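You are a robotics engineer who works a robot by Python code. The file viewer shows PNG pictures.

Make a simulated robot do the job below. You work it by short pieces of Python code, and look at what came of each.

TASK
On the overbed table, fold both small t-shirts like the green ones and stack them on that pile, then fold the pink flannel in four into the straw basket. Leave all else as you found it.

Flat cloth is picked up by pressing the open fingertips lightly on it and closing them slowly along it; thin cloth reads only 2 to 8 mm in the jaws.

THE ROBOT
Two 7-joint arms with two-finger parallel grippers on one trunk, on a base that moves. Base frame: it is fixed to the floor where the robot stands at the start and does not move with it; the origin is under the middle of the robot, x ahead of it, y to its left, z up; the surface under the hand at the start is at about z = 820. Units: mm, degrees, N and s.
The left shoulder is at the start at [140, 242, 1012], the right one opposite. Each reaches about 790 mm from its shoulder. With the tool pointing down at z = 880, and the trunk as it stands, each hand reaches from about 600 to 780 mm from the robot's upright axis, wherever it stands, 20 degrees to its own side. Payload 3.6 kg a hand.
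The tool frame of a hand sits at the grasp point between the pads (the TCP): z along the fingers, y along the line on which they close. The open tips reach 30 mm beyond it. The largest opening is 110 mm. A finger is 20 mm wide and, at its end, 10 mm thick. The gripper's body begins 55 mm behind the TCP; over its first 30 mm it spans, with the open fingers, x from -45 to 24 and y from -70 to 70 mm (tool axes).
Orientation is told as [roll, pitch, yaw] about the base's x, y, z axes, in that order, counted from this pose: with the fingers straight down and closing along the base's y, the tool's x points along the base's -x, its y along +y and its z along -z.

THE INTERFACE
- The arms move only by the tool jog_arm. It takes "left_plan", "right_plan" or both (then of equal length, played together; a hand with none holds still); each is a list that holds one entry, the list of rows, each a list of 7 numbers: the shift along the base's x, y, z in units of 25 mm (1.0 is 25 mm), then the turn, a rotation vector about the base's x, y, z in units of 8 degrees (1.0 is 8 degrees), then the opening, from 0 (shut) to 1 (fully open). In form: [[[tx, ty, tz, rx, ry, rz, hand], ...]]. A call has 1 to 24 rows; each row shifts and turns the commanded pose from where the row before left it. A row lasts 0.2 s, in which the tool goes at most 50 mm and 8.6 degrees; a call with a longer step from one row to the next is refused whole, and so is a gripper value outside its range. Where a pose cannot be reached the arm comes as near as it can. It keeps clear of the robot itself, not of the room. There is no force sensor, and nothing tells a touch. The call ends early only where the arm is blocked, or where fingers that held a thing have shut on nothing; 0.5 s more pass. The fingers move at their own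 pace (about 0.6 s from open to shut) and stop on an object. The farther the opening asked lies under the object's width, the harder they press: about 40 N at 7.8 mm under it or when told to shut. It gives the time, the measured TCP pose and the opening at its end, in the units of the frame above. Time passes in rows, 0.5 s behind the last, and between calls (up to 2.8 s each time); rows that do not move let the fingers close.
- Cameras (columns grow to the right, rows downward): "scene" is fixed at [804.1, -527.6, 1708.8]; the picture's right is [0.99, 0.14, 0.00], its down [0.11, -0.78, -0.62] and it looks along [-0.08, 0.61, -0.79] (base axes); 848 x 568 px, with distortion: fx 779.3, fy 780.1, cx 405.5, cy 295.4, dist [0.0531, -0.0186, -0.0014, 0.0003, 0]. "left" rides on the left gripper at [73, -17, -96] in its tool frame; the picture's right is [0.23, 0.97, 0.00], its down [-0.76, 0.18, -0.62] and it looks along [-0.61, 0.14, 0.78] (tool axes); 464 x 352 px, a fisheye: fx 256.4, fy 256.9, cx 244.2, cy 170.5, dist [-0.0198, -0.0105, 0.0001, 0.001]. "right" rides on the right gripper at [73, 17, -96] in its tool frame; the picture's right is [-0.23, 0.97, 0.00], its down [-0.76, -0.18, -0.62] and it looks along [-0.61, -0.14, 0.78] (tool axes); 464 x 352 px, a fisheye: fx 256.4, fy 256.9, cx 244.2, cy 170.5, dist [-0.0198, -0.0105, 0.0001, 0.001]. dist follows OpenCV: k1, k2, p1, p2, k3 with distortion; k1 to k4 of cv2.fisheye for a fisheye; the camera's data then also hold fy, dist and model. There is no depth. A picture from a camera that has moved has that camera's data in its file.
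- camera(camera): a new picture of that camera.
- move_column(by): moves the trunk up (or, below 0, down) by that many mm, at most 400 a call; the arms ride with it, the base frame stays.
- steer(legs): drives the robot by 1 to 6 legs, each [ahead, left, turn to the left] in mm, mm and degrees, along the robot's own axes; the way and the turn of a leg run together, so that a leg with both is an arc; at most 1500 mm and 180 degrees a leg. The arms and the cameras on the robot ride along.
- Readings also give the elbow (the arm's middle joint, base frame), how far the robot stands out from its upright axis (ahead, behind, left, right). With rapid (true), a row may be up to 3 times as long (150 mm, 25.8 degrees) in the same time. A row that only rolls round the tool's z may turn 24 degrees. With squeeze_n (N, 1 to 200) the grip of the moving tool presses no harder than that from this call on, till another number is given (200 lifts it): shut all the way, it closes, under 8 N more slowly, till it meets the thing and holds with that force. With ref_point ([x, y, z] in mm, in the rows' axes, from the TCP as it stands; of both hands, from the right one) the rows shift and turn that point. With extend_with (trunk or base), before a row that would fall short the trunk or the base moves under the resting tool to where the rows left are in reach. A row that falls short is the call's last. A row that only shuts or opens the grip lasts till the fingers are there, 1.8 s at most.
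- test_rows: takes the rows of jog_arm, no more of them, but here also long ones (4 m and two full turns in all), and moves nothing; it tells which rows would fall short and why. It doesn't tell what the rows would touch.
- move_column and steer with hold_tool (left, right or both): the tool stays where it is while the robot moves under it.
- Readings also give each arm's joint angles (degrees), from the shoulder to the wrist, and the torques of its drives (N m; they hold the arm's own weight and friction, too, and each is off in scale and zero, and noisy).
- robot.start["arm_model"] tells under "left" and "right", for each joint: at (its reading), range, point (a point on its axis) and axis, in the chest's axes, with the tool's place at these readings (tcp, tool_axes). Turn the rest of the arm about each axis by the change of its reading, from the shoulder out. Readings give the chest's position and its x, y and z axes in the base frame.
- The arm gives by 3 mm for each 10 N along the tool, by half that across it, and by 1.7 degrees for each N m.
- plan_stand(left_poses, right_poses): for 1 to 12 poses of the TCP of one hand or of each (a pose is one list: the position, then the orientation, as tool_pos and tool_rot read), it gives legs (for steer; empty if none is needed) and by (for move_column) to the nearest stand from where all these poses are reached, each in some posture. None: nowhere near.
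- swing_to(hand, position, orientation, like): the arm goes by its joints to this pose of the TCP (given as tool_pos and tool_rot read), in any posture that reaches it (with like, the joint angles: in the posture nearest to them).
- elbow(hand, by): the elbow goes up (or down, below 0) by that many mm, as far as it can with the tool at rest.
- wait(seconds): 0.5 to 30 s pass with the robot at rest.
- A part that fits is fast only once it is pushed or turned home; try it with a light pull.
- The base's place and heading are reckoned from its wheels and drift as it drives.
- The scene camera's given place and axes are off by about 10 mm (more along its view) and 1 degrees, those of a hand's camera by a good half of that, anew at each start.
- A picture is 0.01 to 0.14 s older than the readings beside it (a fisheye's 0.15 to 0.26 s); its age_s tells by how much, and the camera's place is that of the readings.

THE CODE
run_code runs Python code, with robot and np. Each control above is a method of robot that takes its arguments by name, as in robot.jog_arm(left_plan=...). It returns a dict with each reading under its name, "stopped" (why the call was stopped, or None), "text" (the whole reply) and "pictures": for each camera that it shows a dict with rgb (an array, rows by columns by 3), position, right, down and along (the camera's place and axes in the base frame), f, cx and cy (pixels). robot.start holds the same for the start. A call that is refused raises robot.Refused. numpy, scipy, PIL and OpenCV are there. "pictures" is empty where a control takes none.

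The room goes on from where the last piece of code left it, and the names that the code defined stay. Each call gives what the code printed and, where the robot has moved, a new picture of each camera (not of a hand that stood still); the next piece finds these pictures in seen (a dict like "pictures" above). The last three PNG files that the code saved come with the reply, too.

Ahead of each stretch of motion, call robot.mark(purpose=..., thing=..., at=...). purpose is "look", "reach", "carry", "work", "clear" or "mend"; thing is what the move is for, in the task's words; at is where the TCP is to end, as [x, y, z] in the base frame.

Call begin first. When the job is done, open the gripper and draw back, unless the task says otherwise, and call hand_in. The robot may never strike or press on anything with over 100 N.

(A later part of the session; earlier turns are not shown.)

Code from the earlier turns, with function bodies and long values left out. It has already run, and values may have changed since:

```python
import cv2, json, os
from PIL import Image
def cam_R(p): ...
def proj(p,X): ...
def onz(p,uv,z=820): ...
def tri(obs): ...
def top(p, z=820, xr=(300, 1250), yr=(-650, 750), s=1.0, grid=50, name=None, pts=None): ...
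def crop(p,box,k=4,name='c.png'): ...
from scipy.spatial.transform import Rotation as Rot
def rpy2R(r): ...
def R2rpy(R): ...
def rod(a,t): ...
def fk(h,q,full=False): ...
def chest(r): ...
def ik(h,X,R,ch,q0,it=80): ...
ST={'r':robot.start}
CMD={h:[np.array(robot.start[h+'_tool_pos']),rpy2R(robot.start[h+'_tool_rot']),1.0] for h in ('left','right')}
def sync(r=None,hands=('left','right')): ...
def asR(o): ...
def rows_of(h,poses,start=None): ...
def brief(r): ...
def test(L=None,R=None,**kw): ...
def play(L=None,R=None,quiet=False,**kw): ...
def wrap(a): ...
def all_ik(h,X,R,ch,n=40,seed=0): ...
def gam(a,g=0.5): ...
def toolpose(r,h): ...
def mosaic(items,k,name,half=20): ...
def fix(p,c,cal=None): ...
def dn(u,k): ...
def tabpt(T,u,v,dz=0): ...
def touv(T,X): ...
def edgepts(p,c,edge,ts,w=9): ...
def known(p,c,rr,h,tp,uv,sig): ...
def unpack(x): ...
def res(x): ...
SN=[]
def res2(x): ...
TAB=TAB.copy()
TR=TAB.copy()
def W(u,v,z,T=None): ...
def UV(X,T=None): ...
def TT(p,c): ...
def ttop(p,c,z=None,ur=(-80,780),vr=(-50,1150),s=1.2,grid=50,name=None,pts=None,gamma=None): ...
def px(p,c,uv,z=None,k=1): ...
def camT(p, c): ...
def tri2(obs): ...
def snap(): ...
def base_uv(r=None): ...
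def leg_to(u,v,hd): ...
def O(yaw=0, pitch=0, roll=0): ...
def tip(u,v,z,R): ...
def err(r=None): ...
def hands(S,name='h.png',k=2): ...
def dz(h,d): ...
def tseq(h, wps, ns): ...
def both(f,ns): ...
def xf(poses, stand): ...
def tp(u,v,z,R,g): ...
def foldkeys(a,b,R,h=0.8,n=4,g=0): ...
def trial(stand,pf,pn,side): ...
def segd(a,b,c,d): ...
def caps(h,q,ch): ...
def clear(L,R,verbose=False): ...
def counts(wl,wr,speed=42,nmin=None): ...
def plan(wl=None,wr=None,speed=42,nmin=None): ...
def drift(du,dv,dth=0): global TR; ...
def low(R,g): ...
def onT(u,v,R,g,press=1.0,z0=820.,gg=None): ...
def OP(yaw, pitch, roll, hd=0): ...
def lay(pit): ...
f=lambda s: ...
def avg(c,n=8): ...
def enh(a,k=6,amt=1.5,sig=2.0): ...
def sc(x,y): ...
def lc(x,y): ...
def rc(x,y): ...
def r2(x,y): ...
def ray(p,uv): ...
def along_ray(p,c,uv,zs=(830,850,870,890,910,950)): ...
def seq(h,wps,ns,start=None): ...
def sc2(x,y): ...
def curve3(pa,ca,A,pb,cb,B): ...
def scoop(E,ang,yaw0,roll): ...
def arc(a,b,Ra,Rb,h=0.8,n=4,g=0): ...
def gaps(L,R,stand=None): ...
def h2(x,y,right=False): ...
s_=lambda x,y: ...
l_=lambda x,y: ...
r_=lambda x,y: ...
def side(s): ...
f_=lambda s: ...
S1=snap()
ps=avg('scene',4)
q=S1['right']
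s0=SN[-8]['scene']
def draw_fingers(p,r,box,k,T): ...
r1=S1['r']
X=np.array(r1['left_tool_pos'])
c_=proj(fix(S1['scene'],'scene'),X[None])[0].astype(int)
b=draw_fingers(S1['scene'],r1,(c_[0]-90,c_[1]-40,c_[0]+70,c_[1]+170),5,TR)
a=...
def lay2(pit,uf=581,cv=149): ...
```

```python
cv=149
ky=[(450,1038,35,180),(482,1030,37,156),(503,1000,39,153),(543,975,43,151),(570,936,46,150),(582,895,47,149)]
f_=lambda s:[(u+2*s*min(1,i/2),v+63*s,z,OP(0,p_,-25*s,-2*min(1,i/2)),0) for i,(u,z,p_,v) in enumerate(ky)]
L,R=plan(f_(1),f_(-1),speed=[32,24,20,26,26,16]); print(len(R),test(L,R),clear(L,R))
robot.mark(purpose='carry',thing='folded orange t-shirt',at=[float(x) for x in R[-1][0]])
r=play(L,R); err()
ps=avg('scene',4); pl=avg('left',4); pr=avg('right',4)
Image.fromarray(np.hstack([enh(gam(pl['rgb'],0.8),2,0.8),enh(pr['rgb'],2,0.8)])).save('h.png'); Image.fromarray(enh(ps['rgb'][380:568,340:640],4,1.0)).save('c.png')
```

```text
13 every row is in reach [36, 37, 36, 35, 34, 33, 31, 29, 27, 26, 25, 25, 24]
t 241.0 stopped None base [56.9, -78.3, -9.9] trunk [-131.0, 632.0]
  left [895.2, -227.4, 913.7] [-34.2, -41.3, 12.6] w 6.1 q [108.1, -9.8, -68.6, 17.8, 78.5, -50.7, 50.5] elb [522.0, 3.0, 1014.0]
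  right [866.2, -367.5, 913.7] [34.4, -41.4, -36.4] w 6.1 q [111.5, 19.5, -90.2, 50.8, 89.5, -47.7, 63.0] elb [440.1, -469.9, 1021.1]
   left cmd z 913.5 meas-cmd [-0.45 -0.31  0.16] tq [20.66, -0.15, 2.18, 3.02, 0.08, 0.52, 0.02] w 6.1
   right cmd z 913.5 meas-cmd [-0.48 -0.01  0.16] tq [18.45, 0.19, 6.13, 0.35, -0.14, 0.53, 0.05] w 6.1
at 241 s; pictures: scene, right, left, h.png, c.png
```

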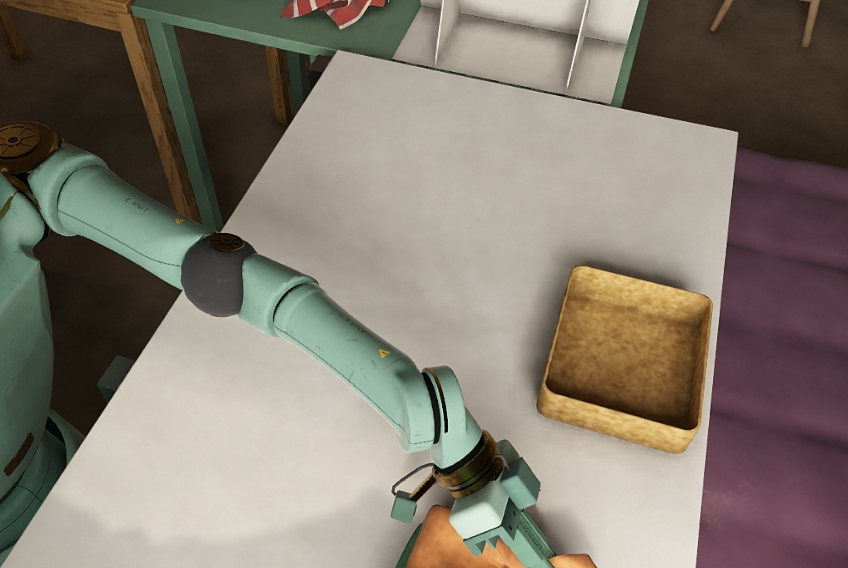

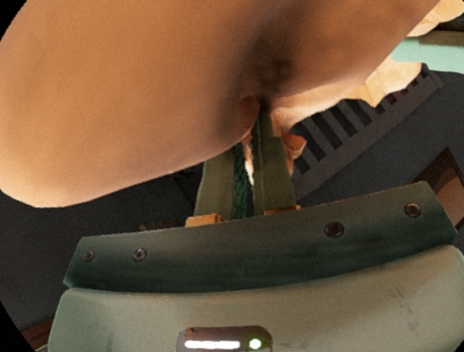

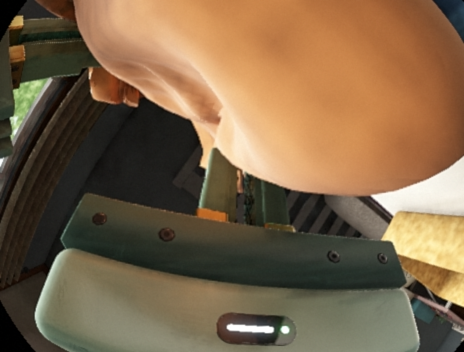

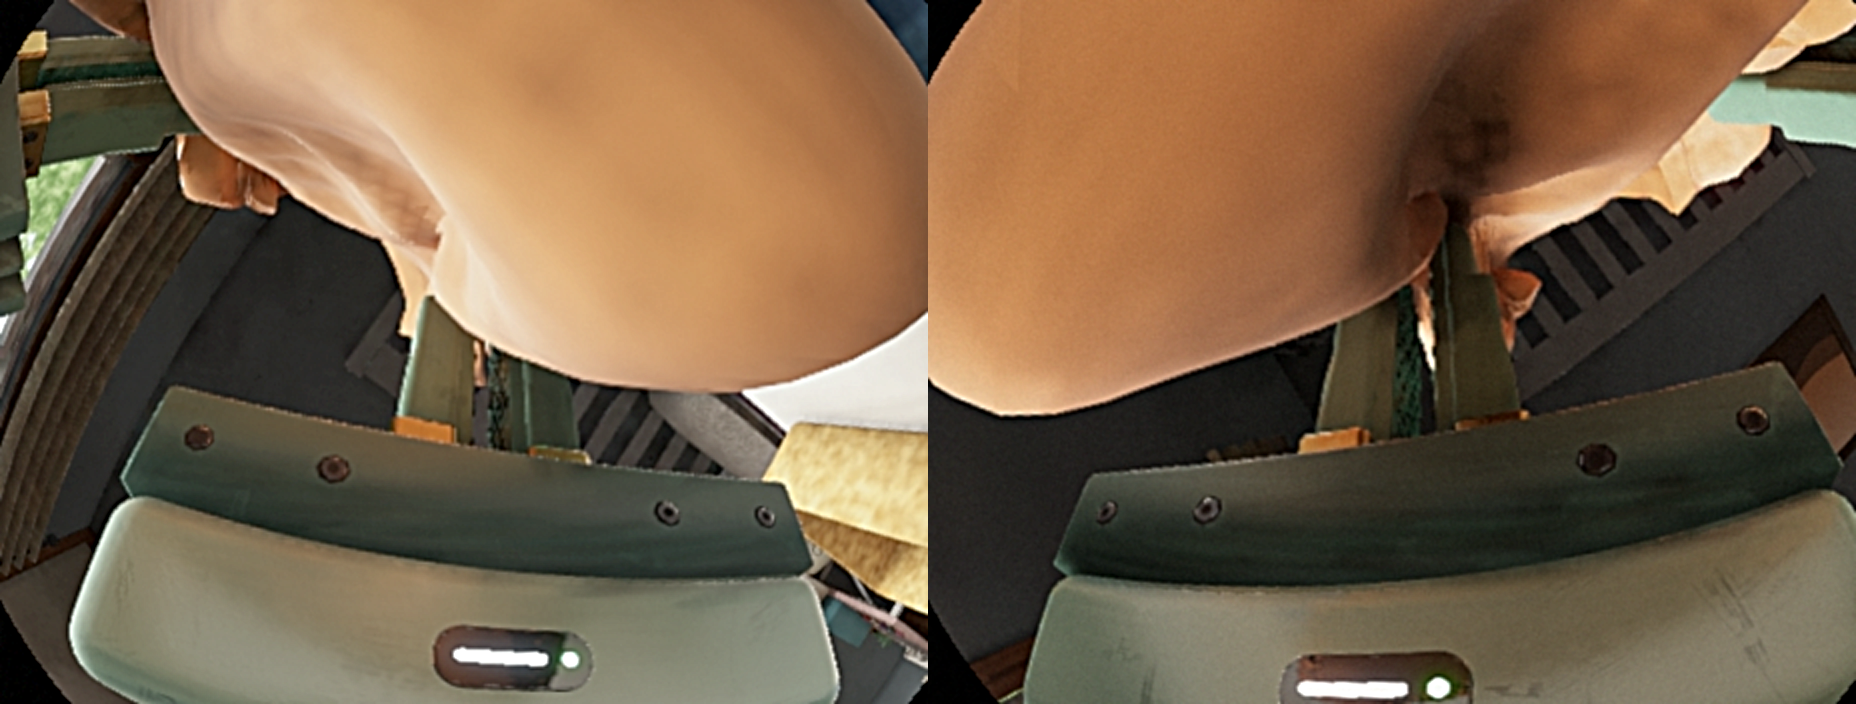

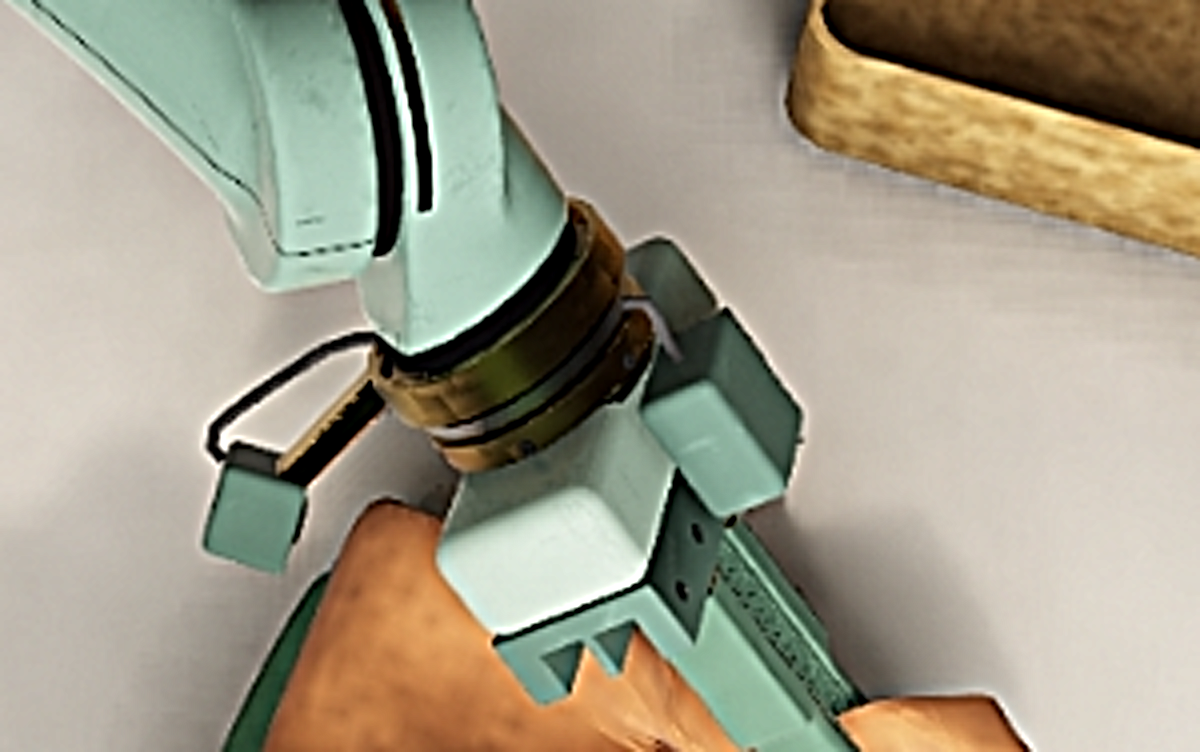

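```python
ky=[(582,66,898,47,25,16),(581,78,904,47,25,32),(580,103,905,47,25,32),(560,115,952,43,22,36),(470,120,1010,22,14,44)]
f_=lambda s:[(u+2*s,cv+w*s,z,OP(0,p_,-ro*s,-2),g) for u,w,z,p_,ro,g in ky]
L,R=plan(f_(1),f_(-1),speed=36,nmin=[2,2,2,2,3]); print(len(R),test(L,R),clear(L,R))
robot.mark(purpose='clear',thing='folded orange t-shirt',at=[float(x) for x in R[-1][0]])
r=play(L,R)
ps=avg('scene',4); pl=avg('left',4); pr=avg('right',4)
Image.fromarray(np.hstack([enh(gam(pl['rgb'],0.8),2,0.8),enh(pr['rgb'],2,0.8)])).save('h.png'); Image.fromarray(np.hstack([ttop(q,c,z=905,ur=(380,720),vr=(0,320),s=2) for q,c in ((pl,'left'),(pr,'right'))])).save('t.png')
```

```text
11 every row is in reach [27, 30, 42, 54, 79, 104, 113, 122, 121, 119, 115]
t 246.9 stopped None base [56.8, -78.3, -9.9] trunk [-131.0, 632.0]
  left [805.0, -157.0, 1037.2] [-14.8, -21.5, -6.4] w 44.1 q [122.5, 1.2, -65.7, 35.3, 110.5, -107.4, 68.9] elb [531.9, 62.9, 1091.0]
  right [757.4, -405.4, 1036.8] [15.3, -21.6, -17.4] w 43.9 q [128.7, 24.7, -87.3, 51.7, 128.0, -99.4, 63.6] elb [411.0, -492.0, 1107.9]
at 247 s; pictures: scene, right, left, h.png, t.png
```

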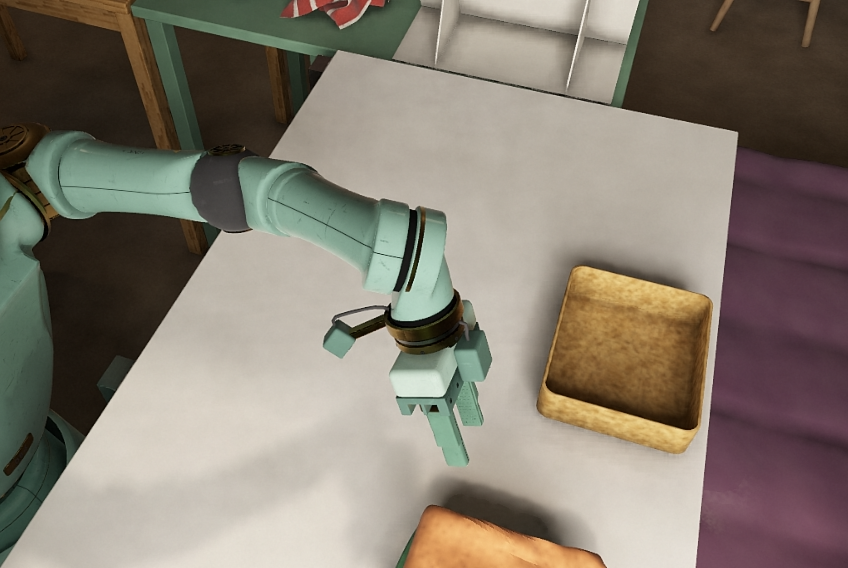

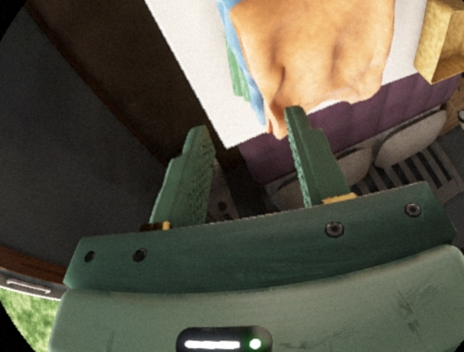

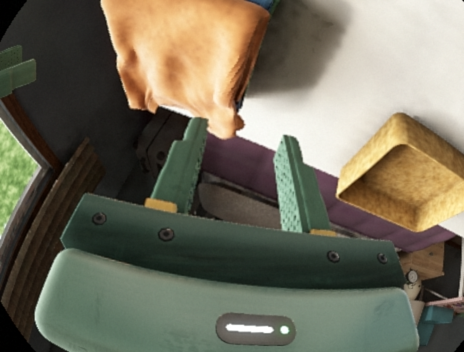

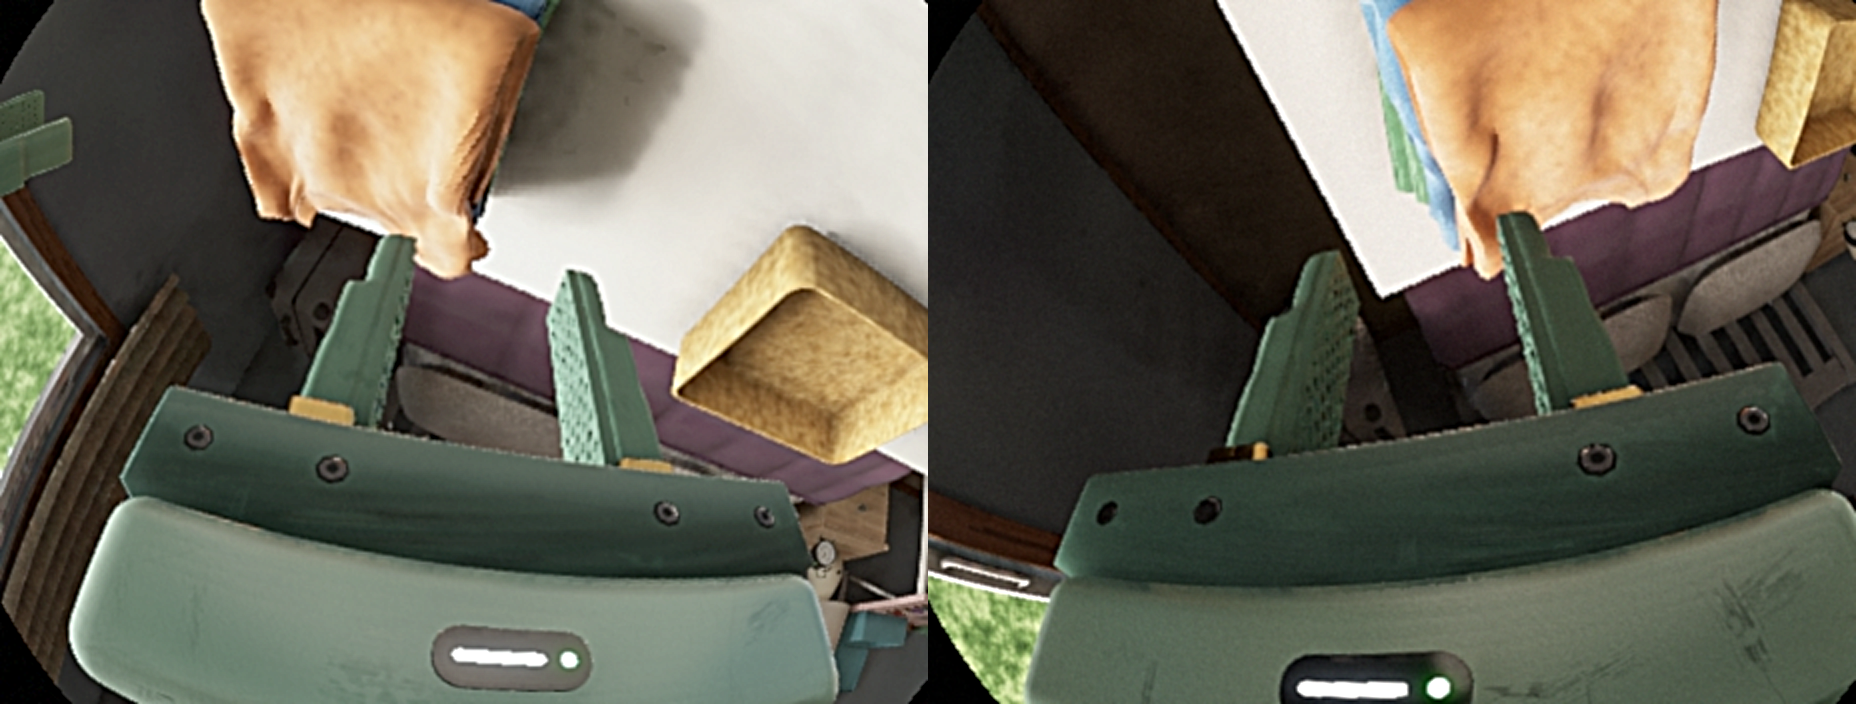

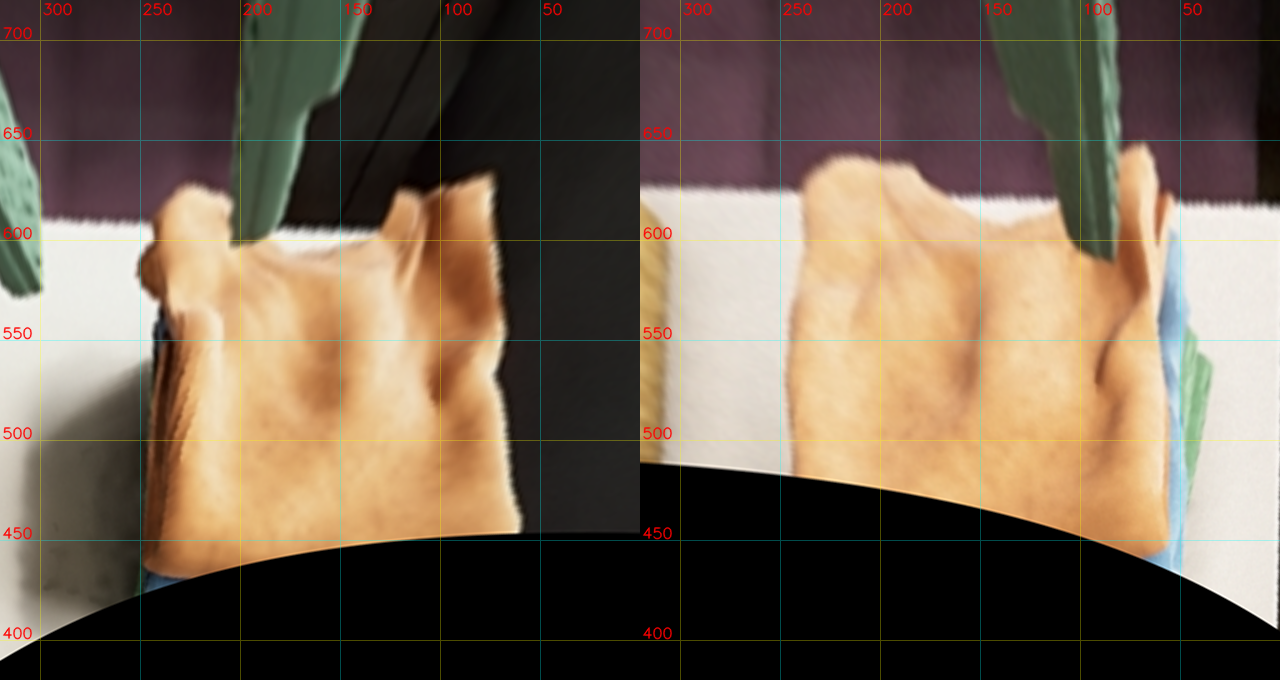

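```python
print(ST['r']['text'][:1500])
p=avg('scene',10); Image.fromarray(enh(p['rgb'][0:120,100:460],5,0.8)).save('c.png')
print(px(p,'scene',[(283,17),(340,28),(384,4),(310,0),(140,8),(335,52),(420,0)],790))
print(p['rgb'][8:14,292:298].reshape(-1,3).mean(0), p['rgb'][15:20,340:345].reshape(-1,3).mean(0))
# earlier hand pictures that saw the place of the striped cloth
hits=[]
for i,S_ in enumerate(SN):
    for c in ('left','right'):
        q=fix(S_[c],c); X=W(-150,1350,800,S_[c].get('TR',TR)); d=X-np.array(q['position']); 
        if d@np.array(q['along'])>0.3*np.linalg.norm(d):
            uv=proj(q,X[None])[0]
            if 0<uv[0]<464 and 0<uv[1]<215: hits.append((i,c,uv.round(),int(np.linalg.norm(d))))
print(hits)
```

```text
clock: 246.9
left_tool_pos: [805.0, -157.0, 1037.2]
left_tool_rot: [-14.8, -21.5, -6.4]
left_grip_width: 44.1
left_joint angles: [122.5, 1.2, -65.7, 35.3, 110.5, -107.4, 68.9]
left_joint torques: [20.29, 1.07, 3.71, 2.03, 0.09, 0.15, -0.03]
left_elbow: [531.9, 62.9, 1091.0]
right_tool_pos: [757.4, -405.4, 1036.8]
right_tool_rot: [15.3, -21.6, -17.4]
right_grip_width: 43.9
right_joint angles: [128.7, 24.7, -87.3, 51.7, 128.0, -99.4, 63.6]
right_joint torques: [16.56, -0.5, 6.35, -0.28, 0.08, 0.27, -0.05]
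right_elbow: [411.0, -492.0, 1107.9]
left joints allow a turn about the tool's z of: [240.0, -110.0]
right joints allow a turn about the tool's z of: [120.0, -240.0]
trunk travel left (down, up): [-131.0, 632.0]
robot x, y, heading: [56.8, -78.3, -9.9]
stands out: [770.0, 300.0, 300.0, 410.0]
chest position: [178.3, -100.3, 1020.9]
chest axes: [[0.9266, -0.1635, -0.3387], [0.1739, 0.9848, 0.0002], [0.3335, -0.059, 0.9409]]
[[-155.8 1203.7]
 [ -32.4 1206.5]
 [  23.9 1317. ]
 [-127.2 1279.5]
 [-442.3 1134. ]
 [ -13.  1128. ]
 [  90.6 1355.8]]
[173.94 141.67 129.47] [159.28  66.12  57.04]
[]
at 247 s; pictures: c.png
```

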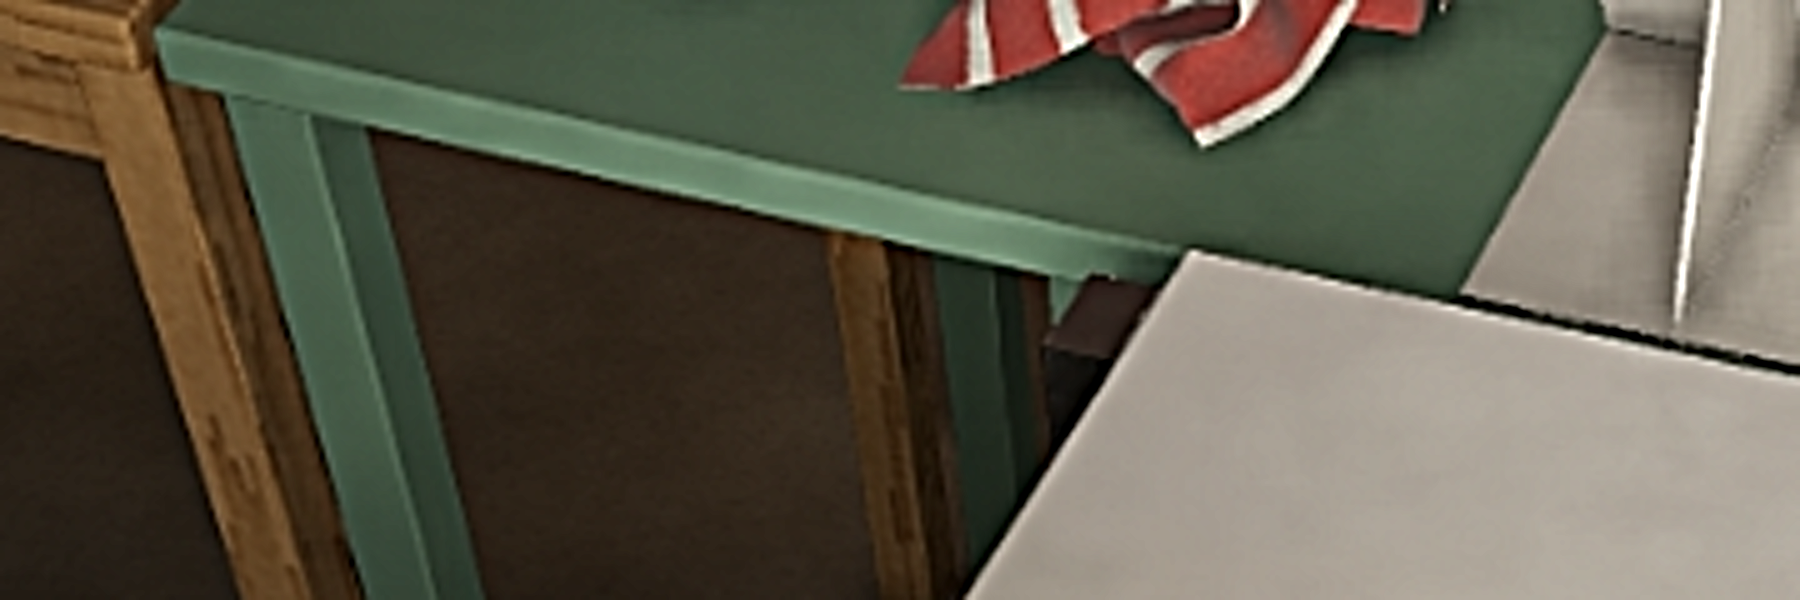

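```python
def elbows(L,h='left',stand=None):
    if stand is not None: L=xf(L,stand)
    ch=chest(ST['r']); q=np.array(ST['r'][h+'_joint angles']); out=[]
    for P in L:
        q,e=ik(h,P[0]-[0,0,3],P[1],ch,q); A=caps(h,q,ch); out.append((*UV(A[0][1]).round().astype(int).tolist(),int(A[0][1][2])))
    return out,q.round()
for nm_,wl in {'a':[(330,560,1060,O(30,12,15),50),(20,860,1070,O(80,-5,42),60)],'b':[(330,560,1060,O(-40,12,20),50),(20,900,1110,O(-88,-5,62),60)],'c':[(330,560,1060,O(0,8,20),50),(20,880,1080,O(0,-12,52),60)]}.items():
    wr=[(380,50,1010,O(10,16,12),44),(260,70,1000,O(20,10,10),44)]
    L,R=plan(wl,wr,speed=48); print(nm_,len(L),test(L,R),elbows(L)[0][-1::-4],elbows(L)[1])
```

```text
a 16 left hand would fall short: row 11, 12, 13, 14, 15, 16 (row 11: joint 1, 5, 6 at its end (1 is at the shoulder); short by 11.0 mm and 1.0 degrees; another posture of the arm reaches the last pose; with extend_with the robot looks for a place from which the rows are in reach) [(-227, 748, 1121), (-64, 748, 1118), (38, 680, 1145), (125, 586, 1109)] [  67.  117.  -20.  113.  147. -162.  148.]
b 17 left hand would fall short: row 11, 12, 13, 14, 15, 16, 17 (row 11: joint 1, 5 at its end (1 is at the shoulder); short by 21.0 mm and 3.0 degrees; another posture of the arm reaches the last pose; with extend_with the robot looks for a place from which the rows are in reach) [(-224, 755, 1101), (-64, 749, 1115), (21, 683, 1160), (120, 592, 1114), (155, 477, 1092)] [  73.  114.  -25.  117.  123. -162.  -27.]
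c 17 left hand would fall short: row 11, 12, 13, 14, 15, 16, 17 (row 11: joint 1, 5 at its end (1 is at the shoulder); short by 17.0 mm and 1.0 degrees; another posture of the arm reaches the last pose; with extend_with the robot looks for a place from which the rows are in reach) [(-214, 742, 1142), (-31, 716, 1159), (21, 677, 1169), (117, 591, 1124), (155, 481, 1092)] [  58.  120.  -19.  113.  139. -162.   71.]
at 247 s; pictures: scene
```

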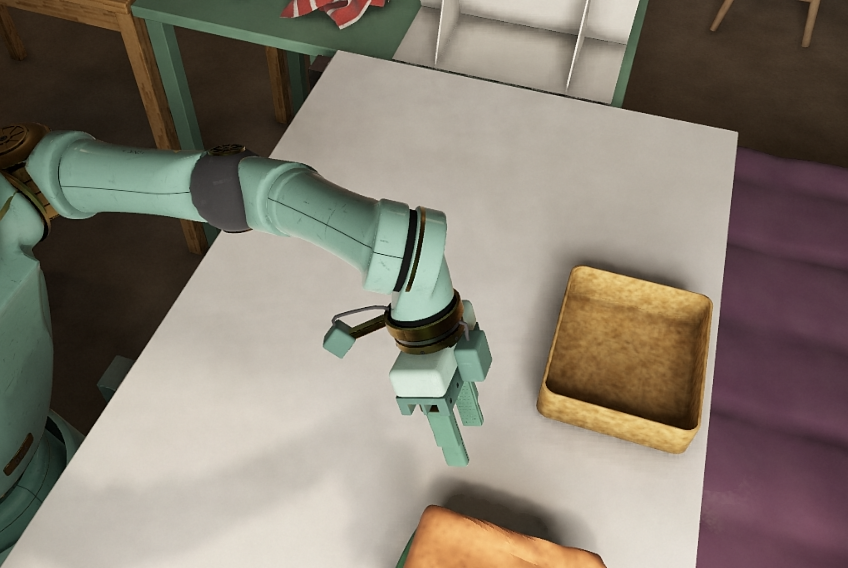

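```python
print({k:np.round(v,0).tolist() if not isinstance(v,(dict,list)) else None for k,v in robot.start['arm_model']['left'].items()} if isinstance(robot.start['arm_model']['left'],dict) else '')
am=robot.start['arm_model']['left']; print([j['range'] for j in (am['joints'] if 'joints' in am else am) if isinstance(j,dict)])
def camfrom(h,P):
    X,Rm=P[0],P[1]; s=-1 if h=='left' else 1
    q=dict(pl if h=='left' else pr); q['position']=X+Rm@np.array([73,17*s,-96.]); q['right']=Rm@np.array([-0.23*s,0.97,0]); q['down']=Rm@np.array([-0.76,-0.18*s,-0.62]); q['along']=Rm@np.array([-0.61,-0.14*s,0.78]); return q
def seen_frac(h,P,T):
    q=camfrom(h,P); d=T-q['position']; fr=(d@q['along'])>0.2*np.linalg.norm(d,axis=1); uv=proj(q,T)
    lim=195+(uv[:,0]-90)*0.14 if h=='left' else 238-(uv[:,0]-70)*0.16
    return np.mean(fr&(uv[:,0]>10)&(uv[:,0]<454)&(uv[:,1]>3)&(uv[:,1]<lim))
stand=(-305,640,0)
T=np.array([W(u,v,800) for u in range(-650,551,150) for v in (1180,1350,1520,1700)])
ch=chest(ST['r']); q0=np.array(ST['r']['left_joint angles']); res_=[]
P0=CMD['left']
for u in (-50,50,150,250):
  for v in (1000,1100):
    for z in (1020,1120):
      for hd in (60,85,110):
        for pit in (25,45):
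          for yaw in (0,):
            Rm=OP(yaw,pit,0,hd); P=tp(u,v,z,Rm,50); fr=seen_frac('left',P,T); Pb=xf([P],stand)[0]
            q=q0.copy(); rv=Rot.from_matrix(Pb[1]@P0[1].T).as_rotvec(); em=0
            for t in np.linspace(0.15,1,6):
                q,e=ik('left',P0[0]+(Pb[0]-P0[0])*t,Rot.from_rotvec(rv*t).as_matrix()@P0[1],ch,q); em=max(em,np.max(np.abs(e)))
            if em<2: res_.append((round(fr,2),u,v,z,hd,pit,q.round().tolist()))
for x in sorted(res_,reverse=True)[:14]: print(x)
```

```text
{'at': None, 'range': None, 'point': None, 'axis': None, 'slides': None, 'tcp': None, 'tool_axes': None}
[]
(np.float64(0.86), 250, 1000, 1020, 85, 25, [162.0, 42.0, -127.0, 93.0, 154.0, -133.0, 170.0])
(np.float64(0.81), 250, 1000, 1020, 85, 45, [168.0, 27.0, -143.0, 99.0, 146.0, -124.0, 170.0])
(np.float64(0.78), 250, 1100, 1120, 85, 25, [166.0, 43.0, -125.0, 70.0, 162.0, -154.0, 161.0])
(np.float64(0.78), 250, 1100, 1020, 85, 25, [153.0, 56.0, -113.0, 88.0, 150.0, -150.0, 169.0])
(np.float64(0.67), 250, 1100, 1020, 85, 45, [162.0, 48.0, -133.0, 98.0, 137.0, -140.0, 170.0])
(np.float64(0.67), 150, 1000, 1020, 60, 25, [168.0, 62.0, -113.0, 122.0, 162.0, -146.0, 170.0])
(np.float64(0.64), 250, 1100, 1120, 85, 45, [167.0, 42.0, -128.0, 85.0, 151.0, -157.0, 170.0])
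(np.float64(0.61), 250, 1000, 1120, 60, 25, [163.0, 44.0, -110.0, 85.0, 162.0, -151.0, 154.0])
(np.float64(0.56), 250, 1100, 1120, 60, 25, [160.0, 53.0, -105.0, 80.0, 156.0, -158.0, 144.0])
(np.float64(0.56), 250, 1100, 1020, 60, 25, [144.0, 64.0, -96.0, 96.0, 141.0, -148.0, 145.0])
(np.float64(0.56), 250, 1000, 1020, 60, 45, [153.0, 50.0, -111.0, 115.0, 136.0, -145.0, 169.0])
(np.float64(0.56), 250, 1000, 1020, 60, 25, [149.0, 53.0, -103.0, 102.0, 148.0, -143.0, 158.0])
(np.float64(0.47), 250, 1000, 1120, 60, 45, [165.0, 44.0, -113.0, 101.0, 148.0, -150.0, 161.0])
(np.float64(0.44), 250, 1100, 1020, 60, 45, [144.0, 66.0, -100.0, 112.0, 125.0, -149.0, 153.0])
at 247 s; pictures: none, as the robot has not moved
```

```python
wl=[(380,420,1035,OP(0,24,-6,35),50),(275,545,1045,OP(-8,26,0,84),56)]
wr=[(380,50,1010,O(10,16,12),50),(270,70,1000,O(20,10,10),56)]
L,R=plan(wl,wr,speed=48); print(len(L),test(L,R),elbows(L)[0][-1::-4],elbows(L)[1],clear(L,R))
robot.mark(purpose='look',thing='pink flannel',at=[float(x) for x in W(260,960,1070)])
r=play(L,R)
SA=snap(); Image.fromarray(enh(gam(avg('left',6)['rgb'],0.7),3,0.8)).save('l0.png')
```

```text
11 every row is in reach [(42, 629, 1199), (96, 607, 1148), (142, 546, 1099)] [ 158.   36. -119.   88.  160. -142.  170.] [132, 150, 169, 188, 209, 211, 215, 221, 230, 242, 257]
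t 249.6 stopped None base [56.8, -78.3, -9.9] trunk [-131.0, 632.0]
  left [664.0, 127.6, 1072.1] [4.1, -25.6, 65.4] w 56.1 q [160.2, 35.0, -123.2, 88.2, 159.4, -137.0, 166.2] elb [446.1, 260.0, 1208.8]
  right [575.0, -330.5, 1029.1] [6.4, -12.8, 8.6] w 55.9 q [137.6, 40.8, -90.5, 100.0, 145.4, -109.2, 77.3] elb [343.9, -558.9, 1131.1]
at 250 s; pictures: scene, right, left, l0.png
```

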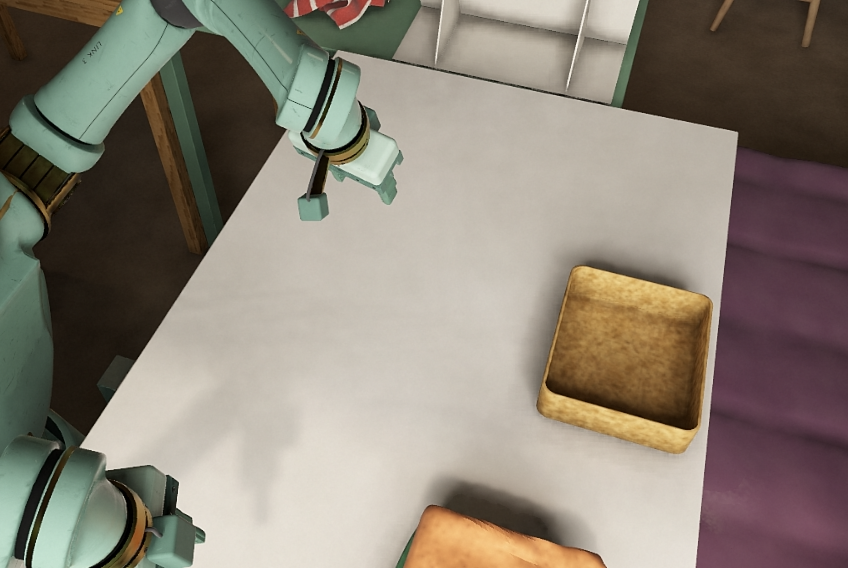

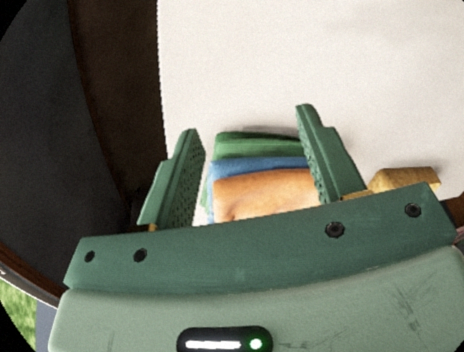

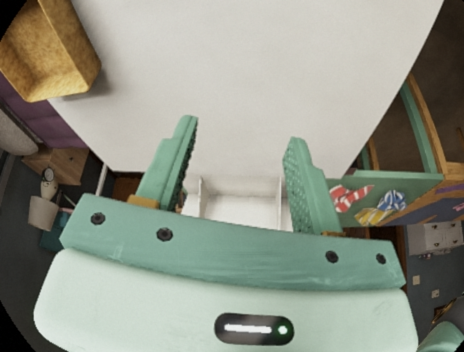

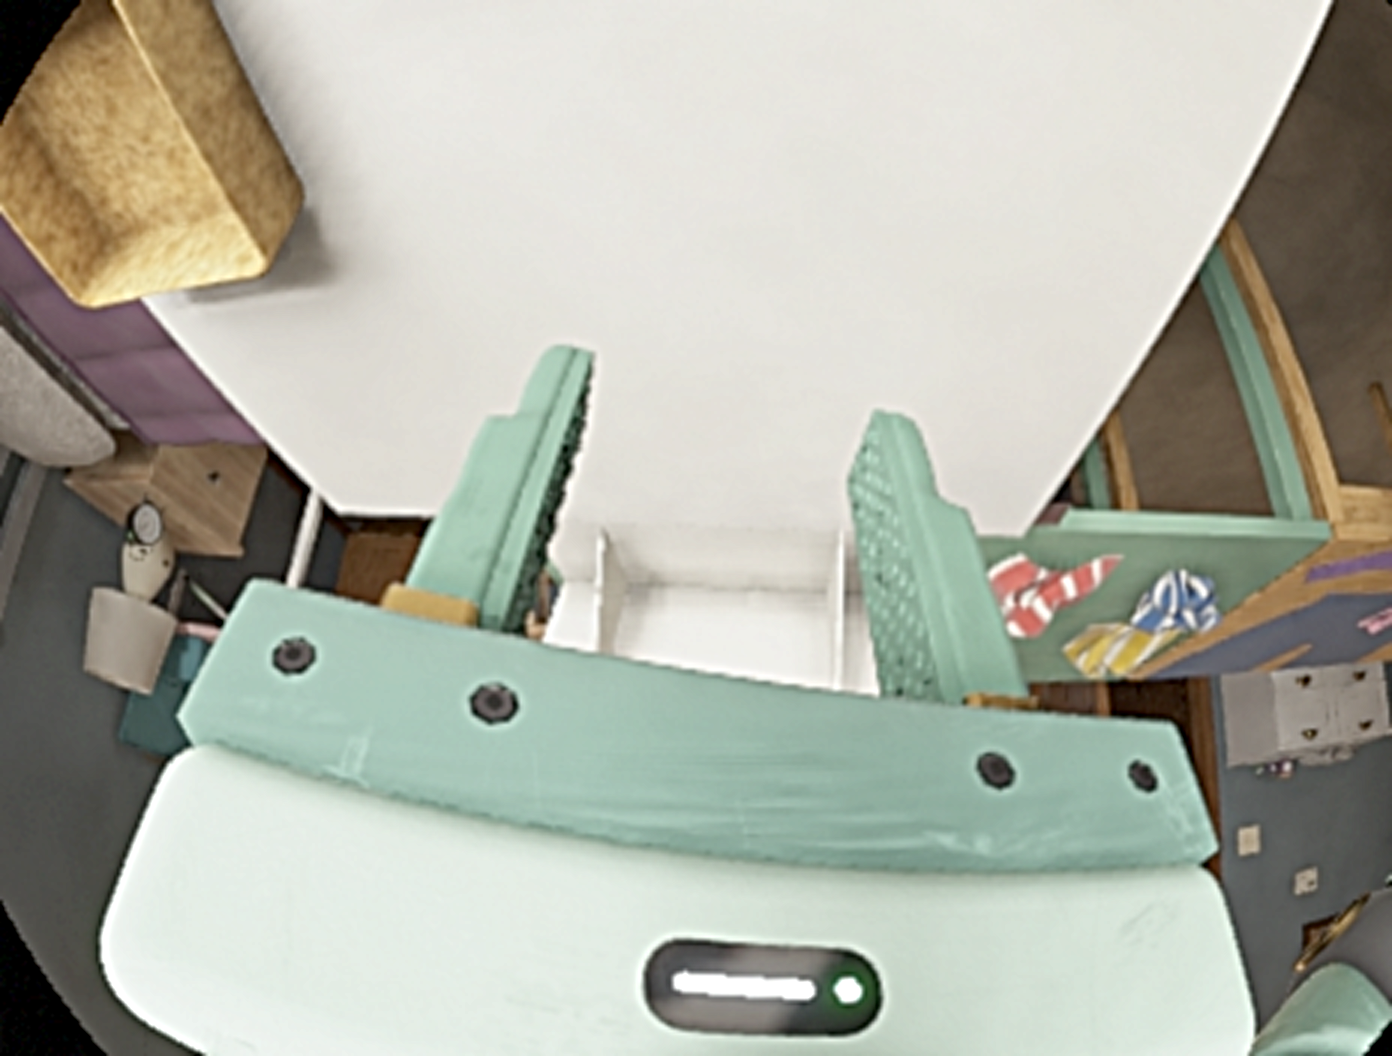

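```python
pA=avg('left',16); Image.fromarray(enh(gam(pA['rgb'][140:260,320:464],0.7),9,1.0)).save('l.png')
ttop(pA,'left',z=790,ur=(-1500,200),vr=(900,2100),s=0.7,grid=100,name='t.png',gamma=0.7)
print(px(pA,'left',[(460,207),(452,207),(445,190),(442,177),(395,200),(372,215)],790))
```

```text
[[-1007.8  1576. ]
 [ -912.1  1561.5]
 [ -599.8  1281.6]
 [ -462.   1142.8]
 [ -364.4  1394.6]
 [ -350.4  1628.9]]
at 250 s; pictures: l.png, t.png
```

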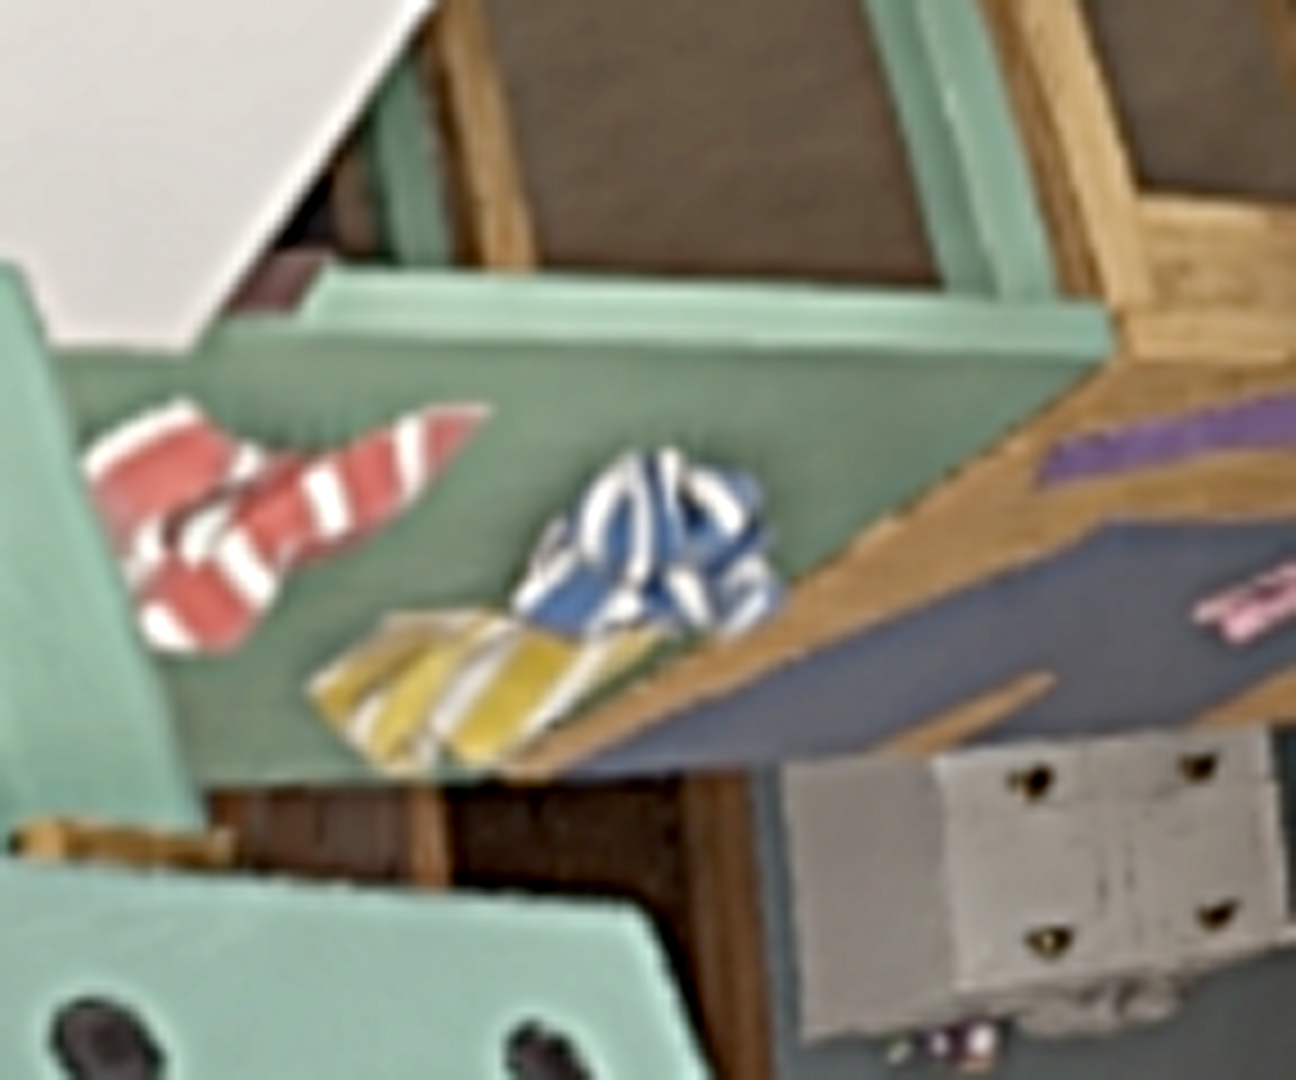

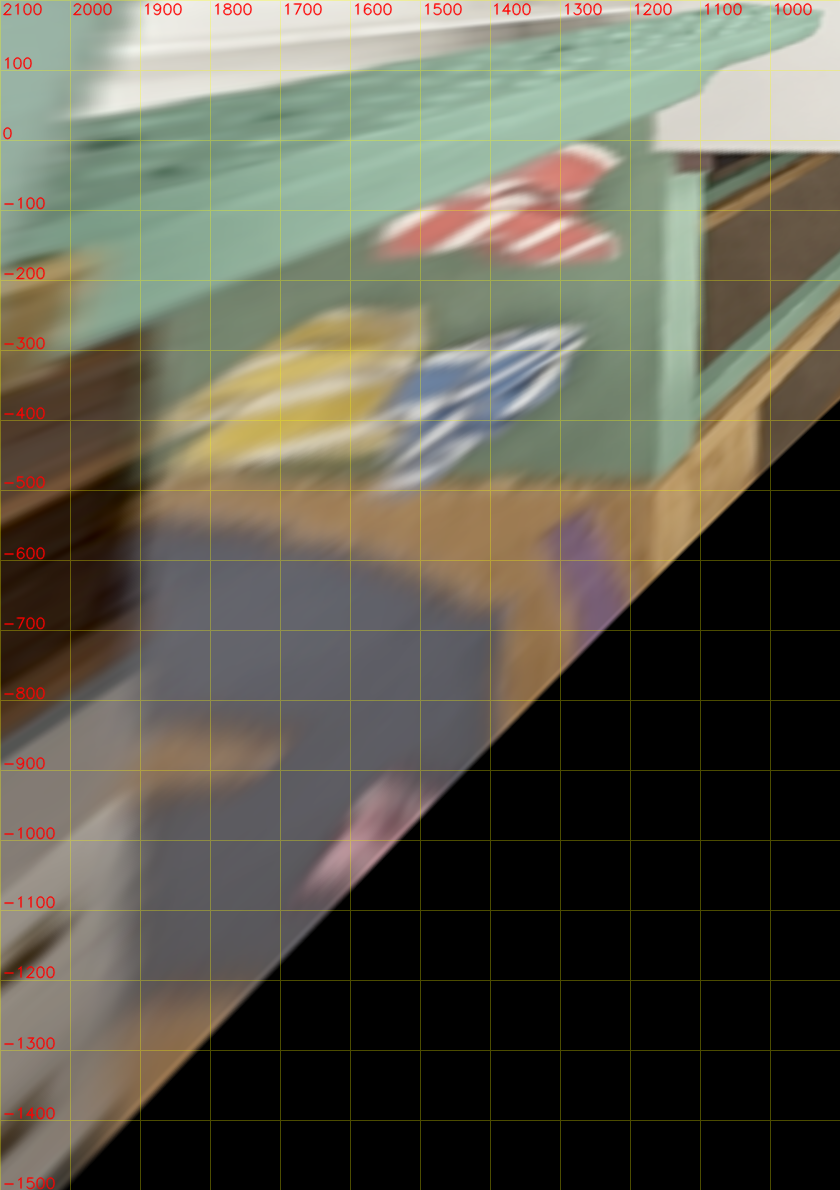

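```python
def floorview(p,c,z=0,ur=(-1800,200),vr=(-600,1900),s=0.4):
    q=fix(p,c); us=ur[1]-np.arange(int((ur[1]-ur[0])*s))/s; vs=vr[1]-np.arange(int((vr[1]-vr[0])*s))/s
    U,V=np.meshgrid(us,vs,indexing='ij'); X=W(U,V,z,TT(p,c)); d=X-np.array(q['position']); ok=(d@np.array(q['along']))>0.45*np.linalg.norm(d,axis=2)
    uv=proj(q,X); ok&=(uv[...,0]>0)&(uv[...,0]<p['rgb'].shape[1])&(uv[...,1]>0)&(uv[...,1]<(568 if c=='scene' else 200))
    im=ttop(p,c,z=z,ur=ur,vr=vr,s=s,grid=200,gamma=0.55); im[~ok]//=3
    return im,ok,U,V
sc_=[]
for i,S_ in enumerate(SN):
    for c in ('left','right'):
        q=fix(S_[c],c); T=np.array([W(u,v,0,S_[c].get('TR',TR)) for u in (-700,-900,-1100,-1300) for v in (300,500,700,900,1100)]); d=T-np.array(q['position']); uv=proj(q,T)
        ok=(d@np.array(q['along'])>0.5*np.linalg.norm(d,axis=1))&(uv[:,0]>5)&(uv[:,0]<459)&(uv[:,1]>0)&(uv[:,1]<200)
        if ok.sum()>2: sc_.append((int(ok.sum()),i,c))
print(len(SN),sorted(sc_,reverse=True)[:12])
Image.fromarray(np.hstack([floorview(avg('scene',4),'scene')[0],floorview(pA,'left')[0]])).save('t.png')
best=sorted(sc_,reverse=True)[:6]
if best: Image.fromarray(np.vstack([np.hstack([gam(SN[i][c]['rgb'],0.55) for _,i,c in (best*6)[k:k+3]]) for k in (0,3)])).save('m.png')
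```

```text
46 [(18, 5, 'left'), (17, 37, 'left'), (17, 36, 'left'), (17, 35, 'left'), (16, 5, 'right'), (12, 35, 'right'), (11, 6, 'right'), (11, 6, 'left'), (10, 38, 'left'), (7, 33, 'right'), (6, 42, 'right'), (6, 42, 'left')]
at 250 s; pictures: t.png, m.png
```

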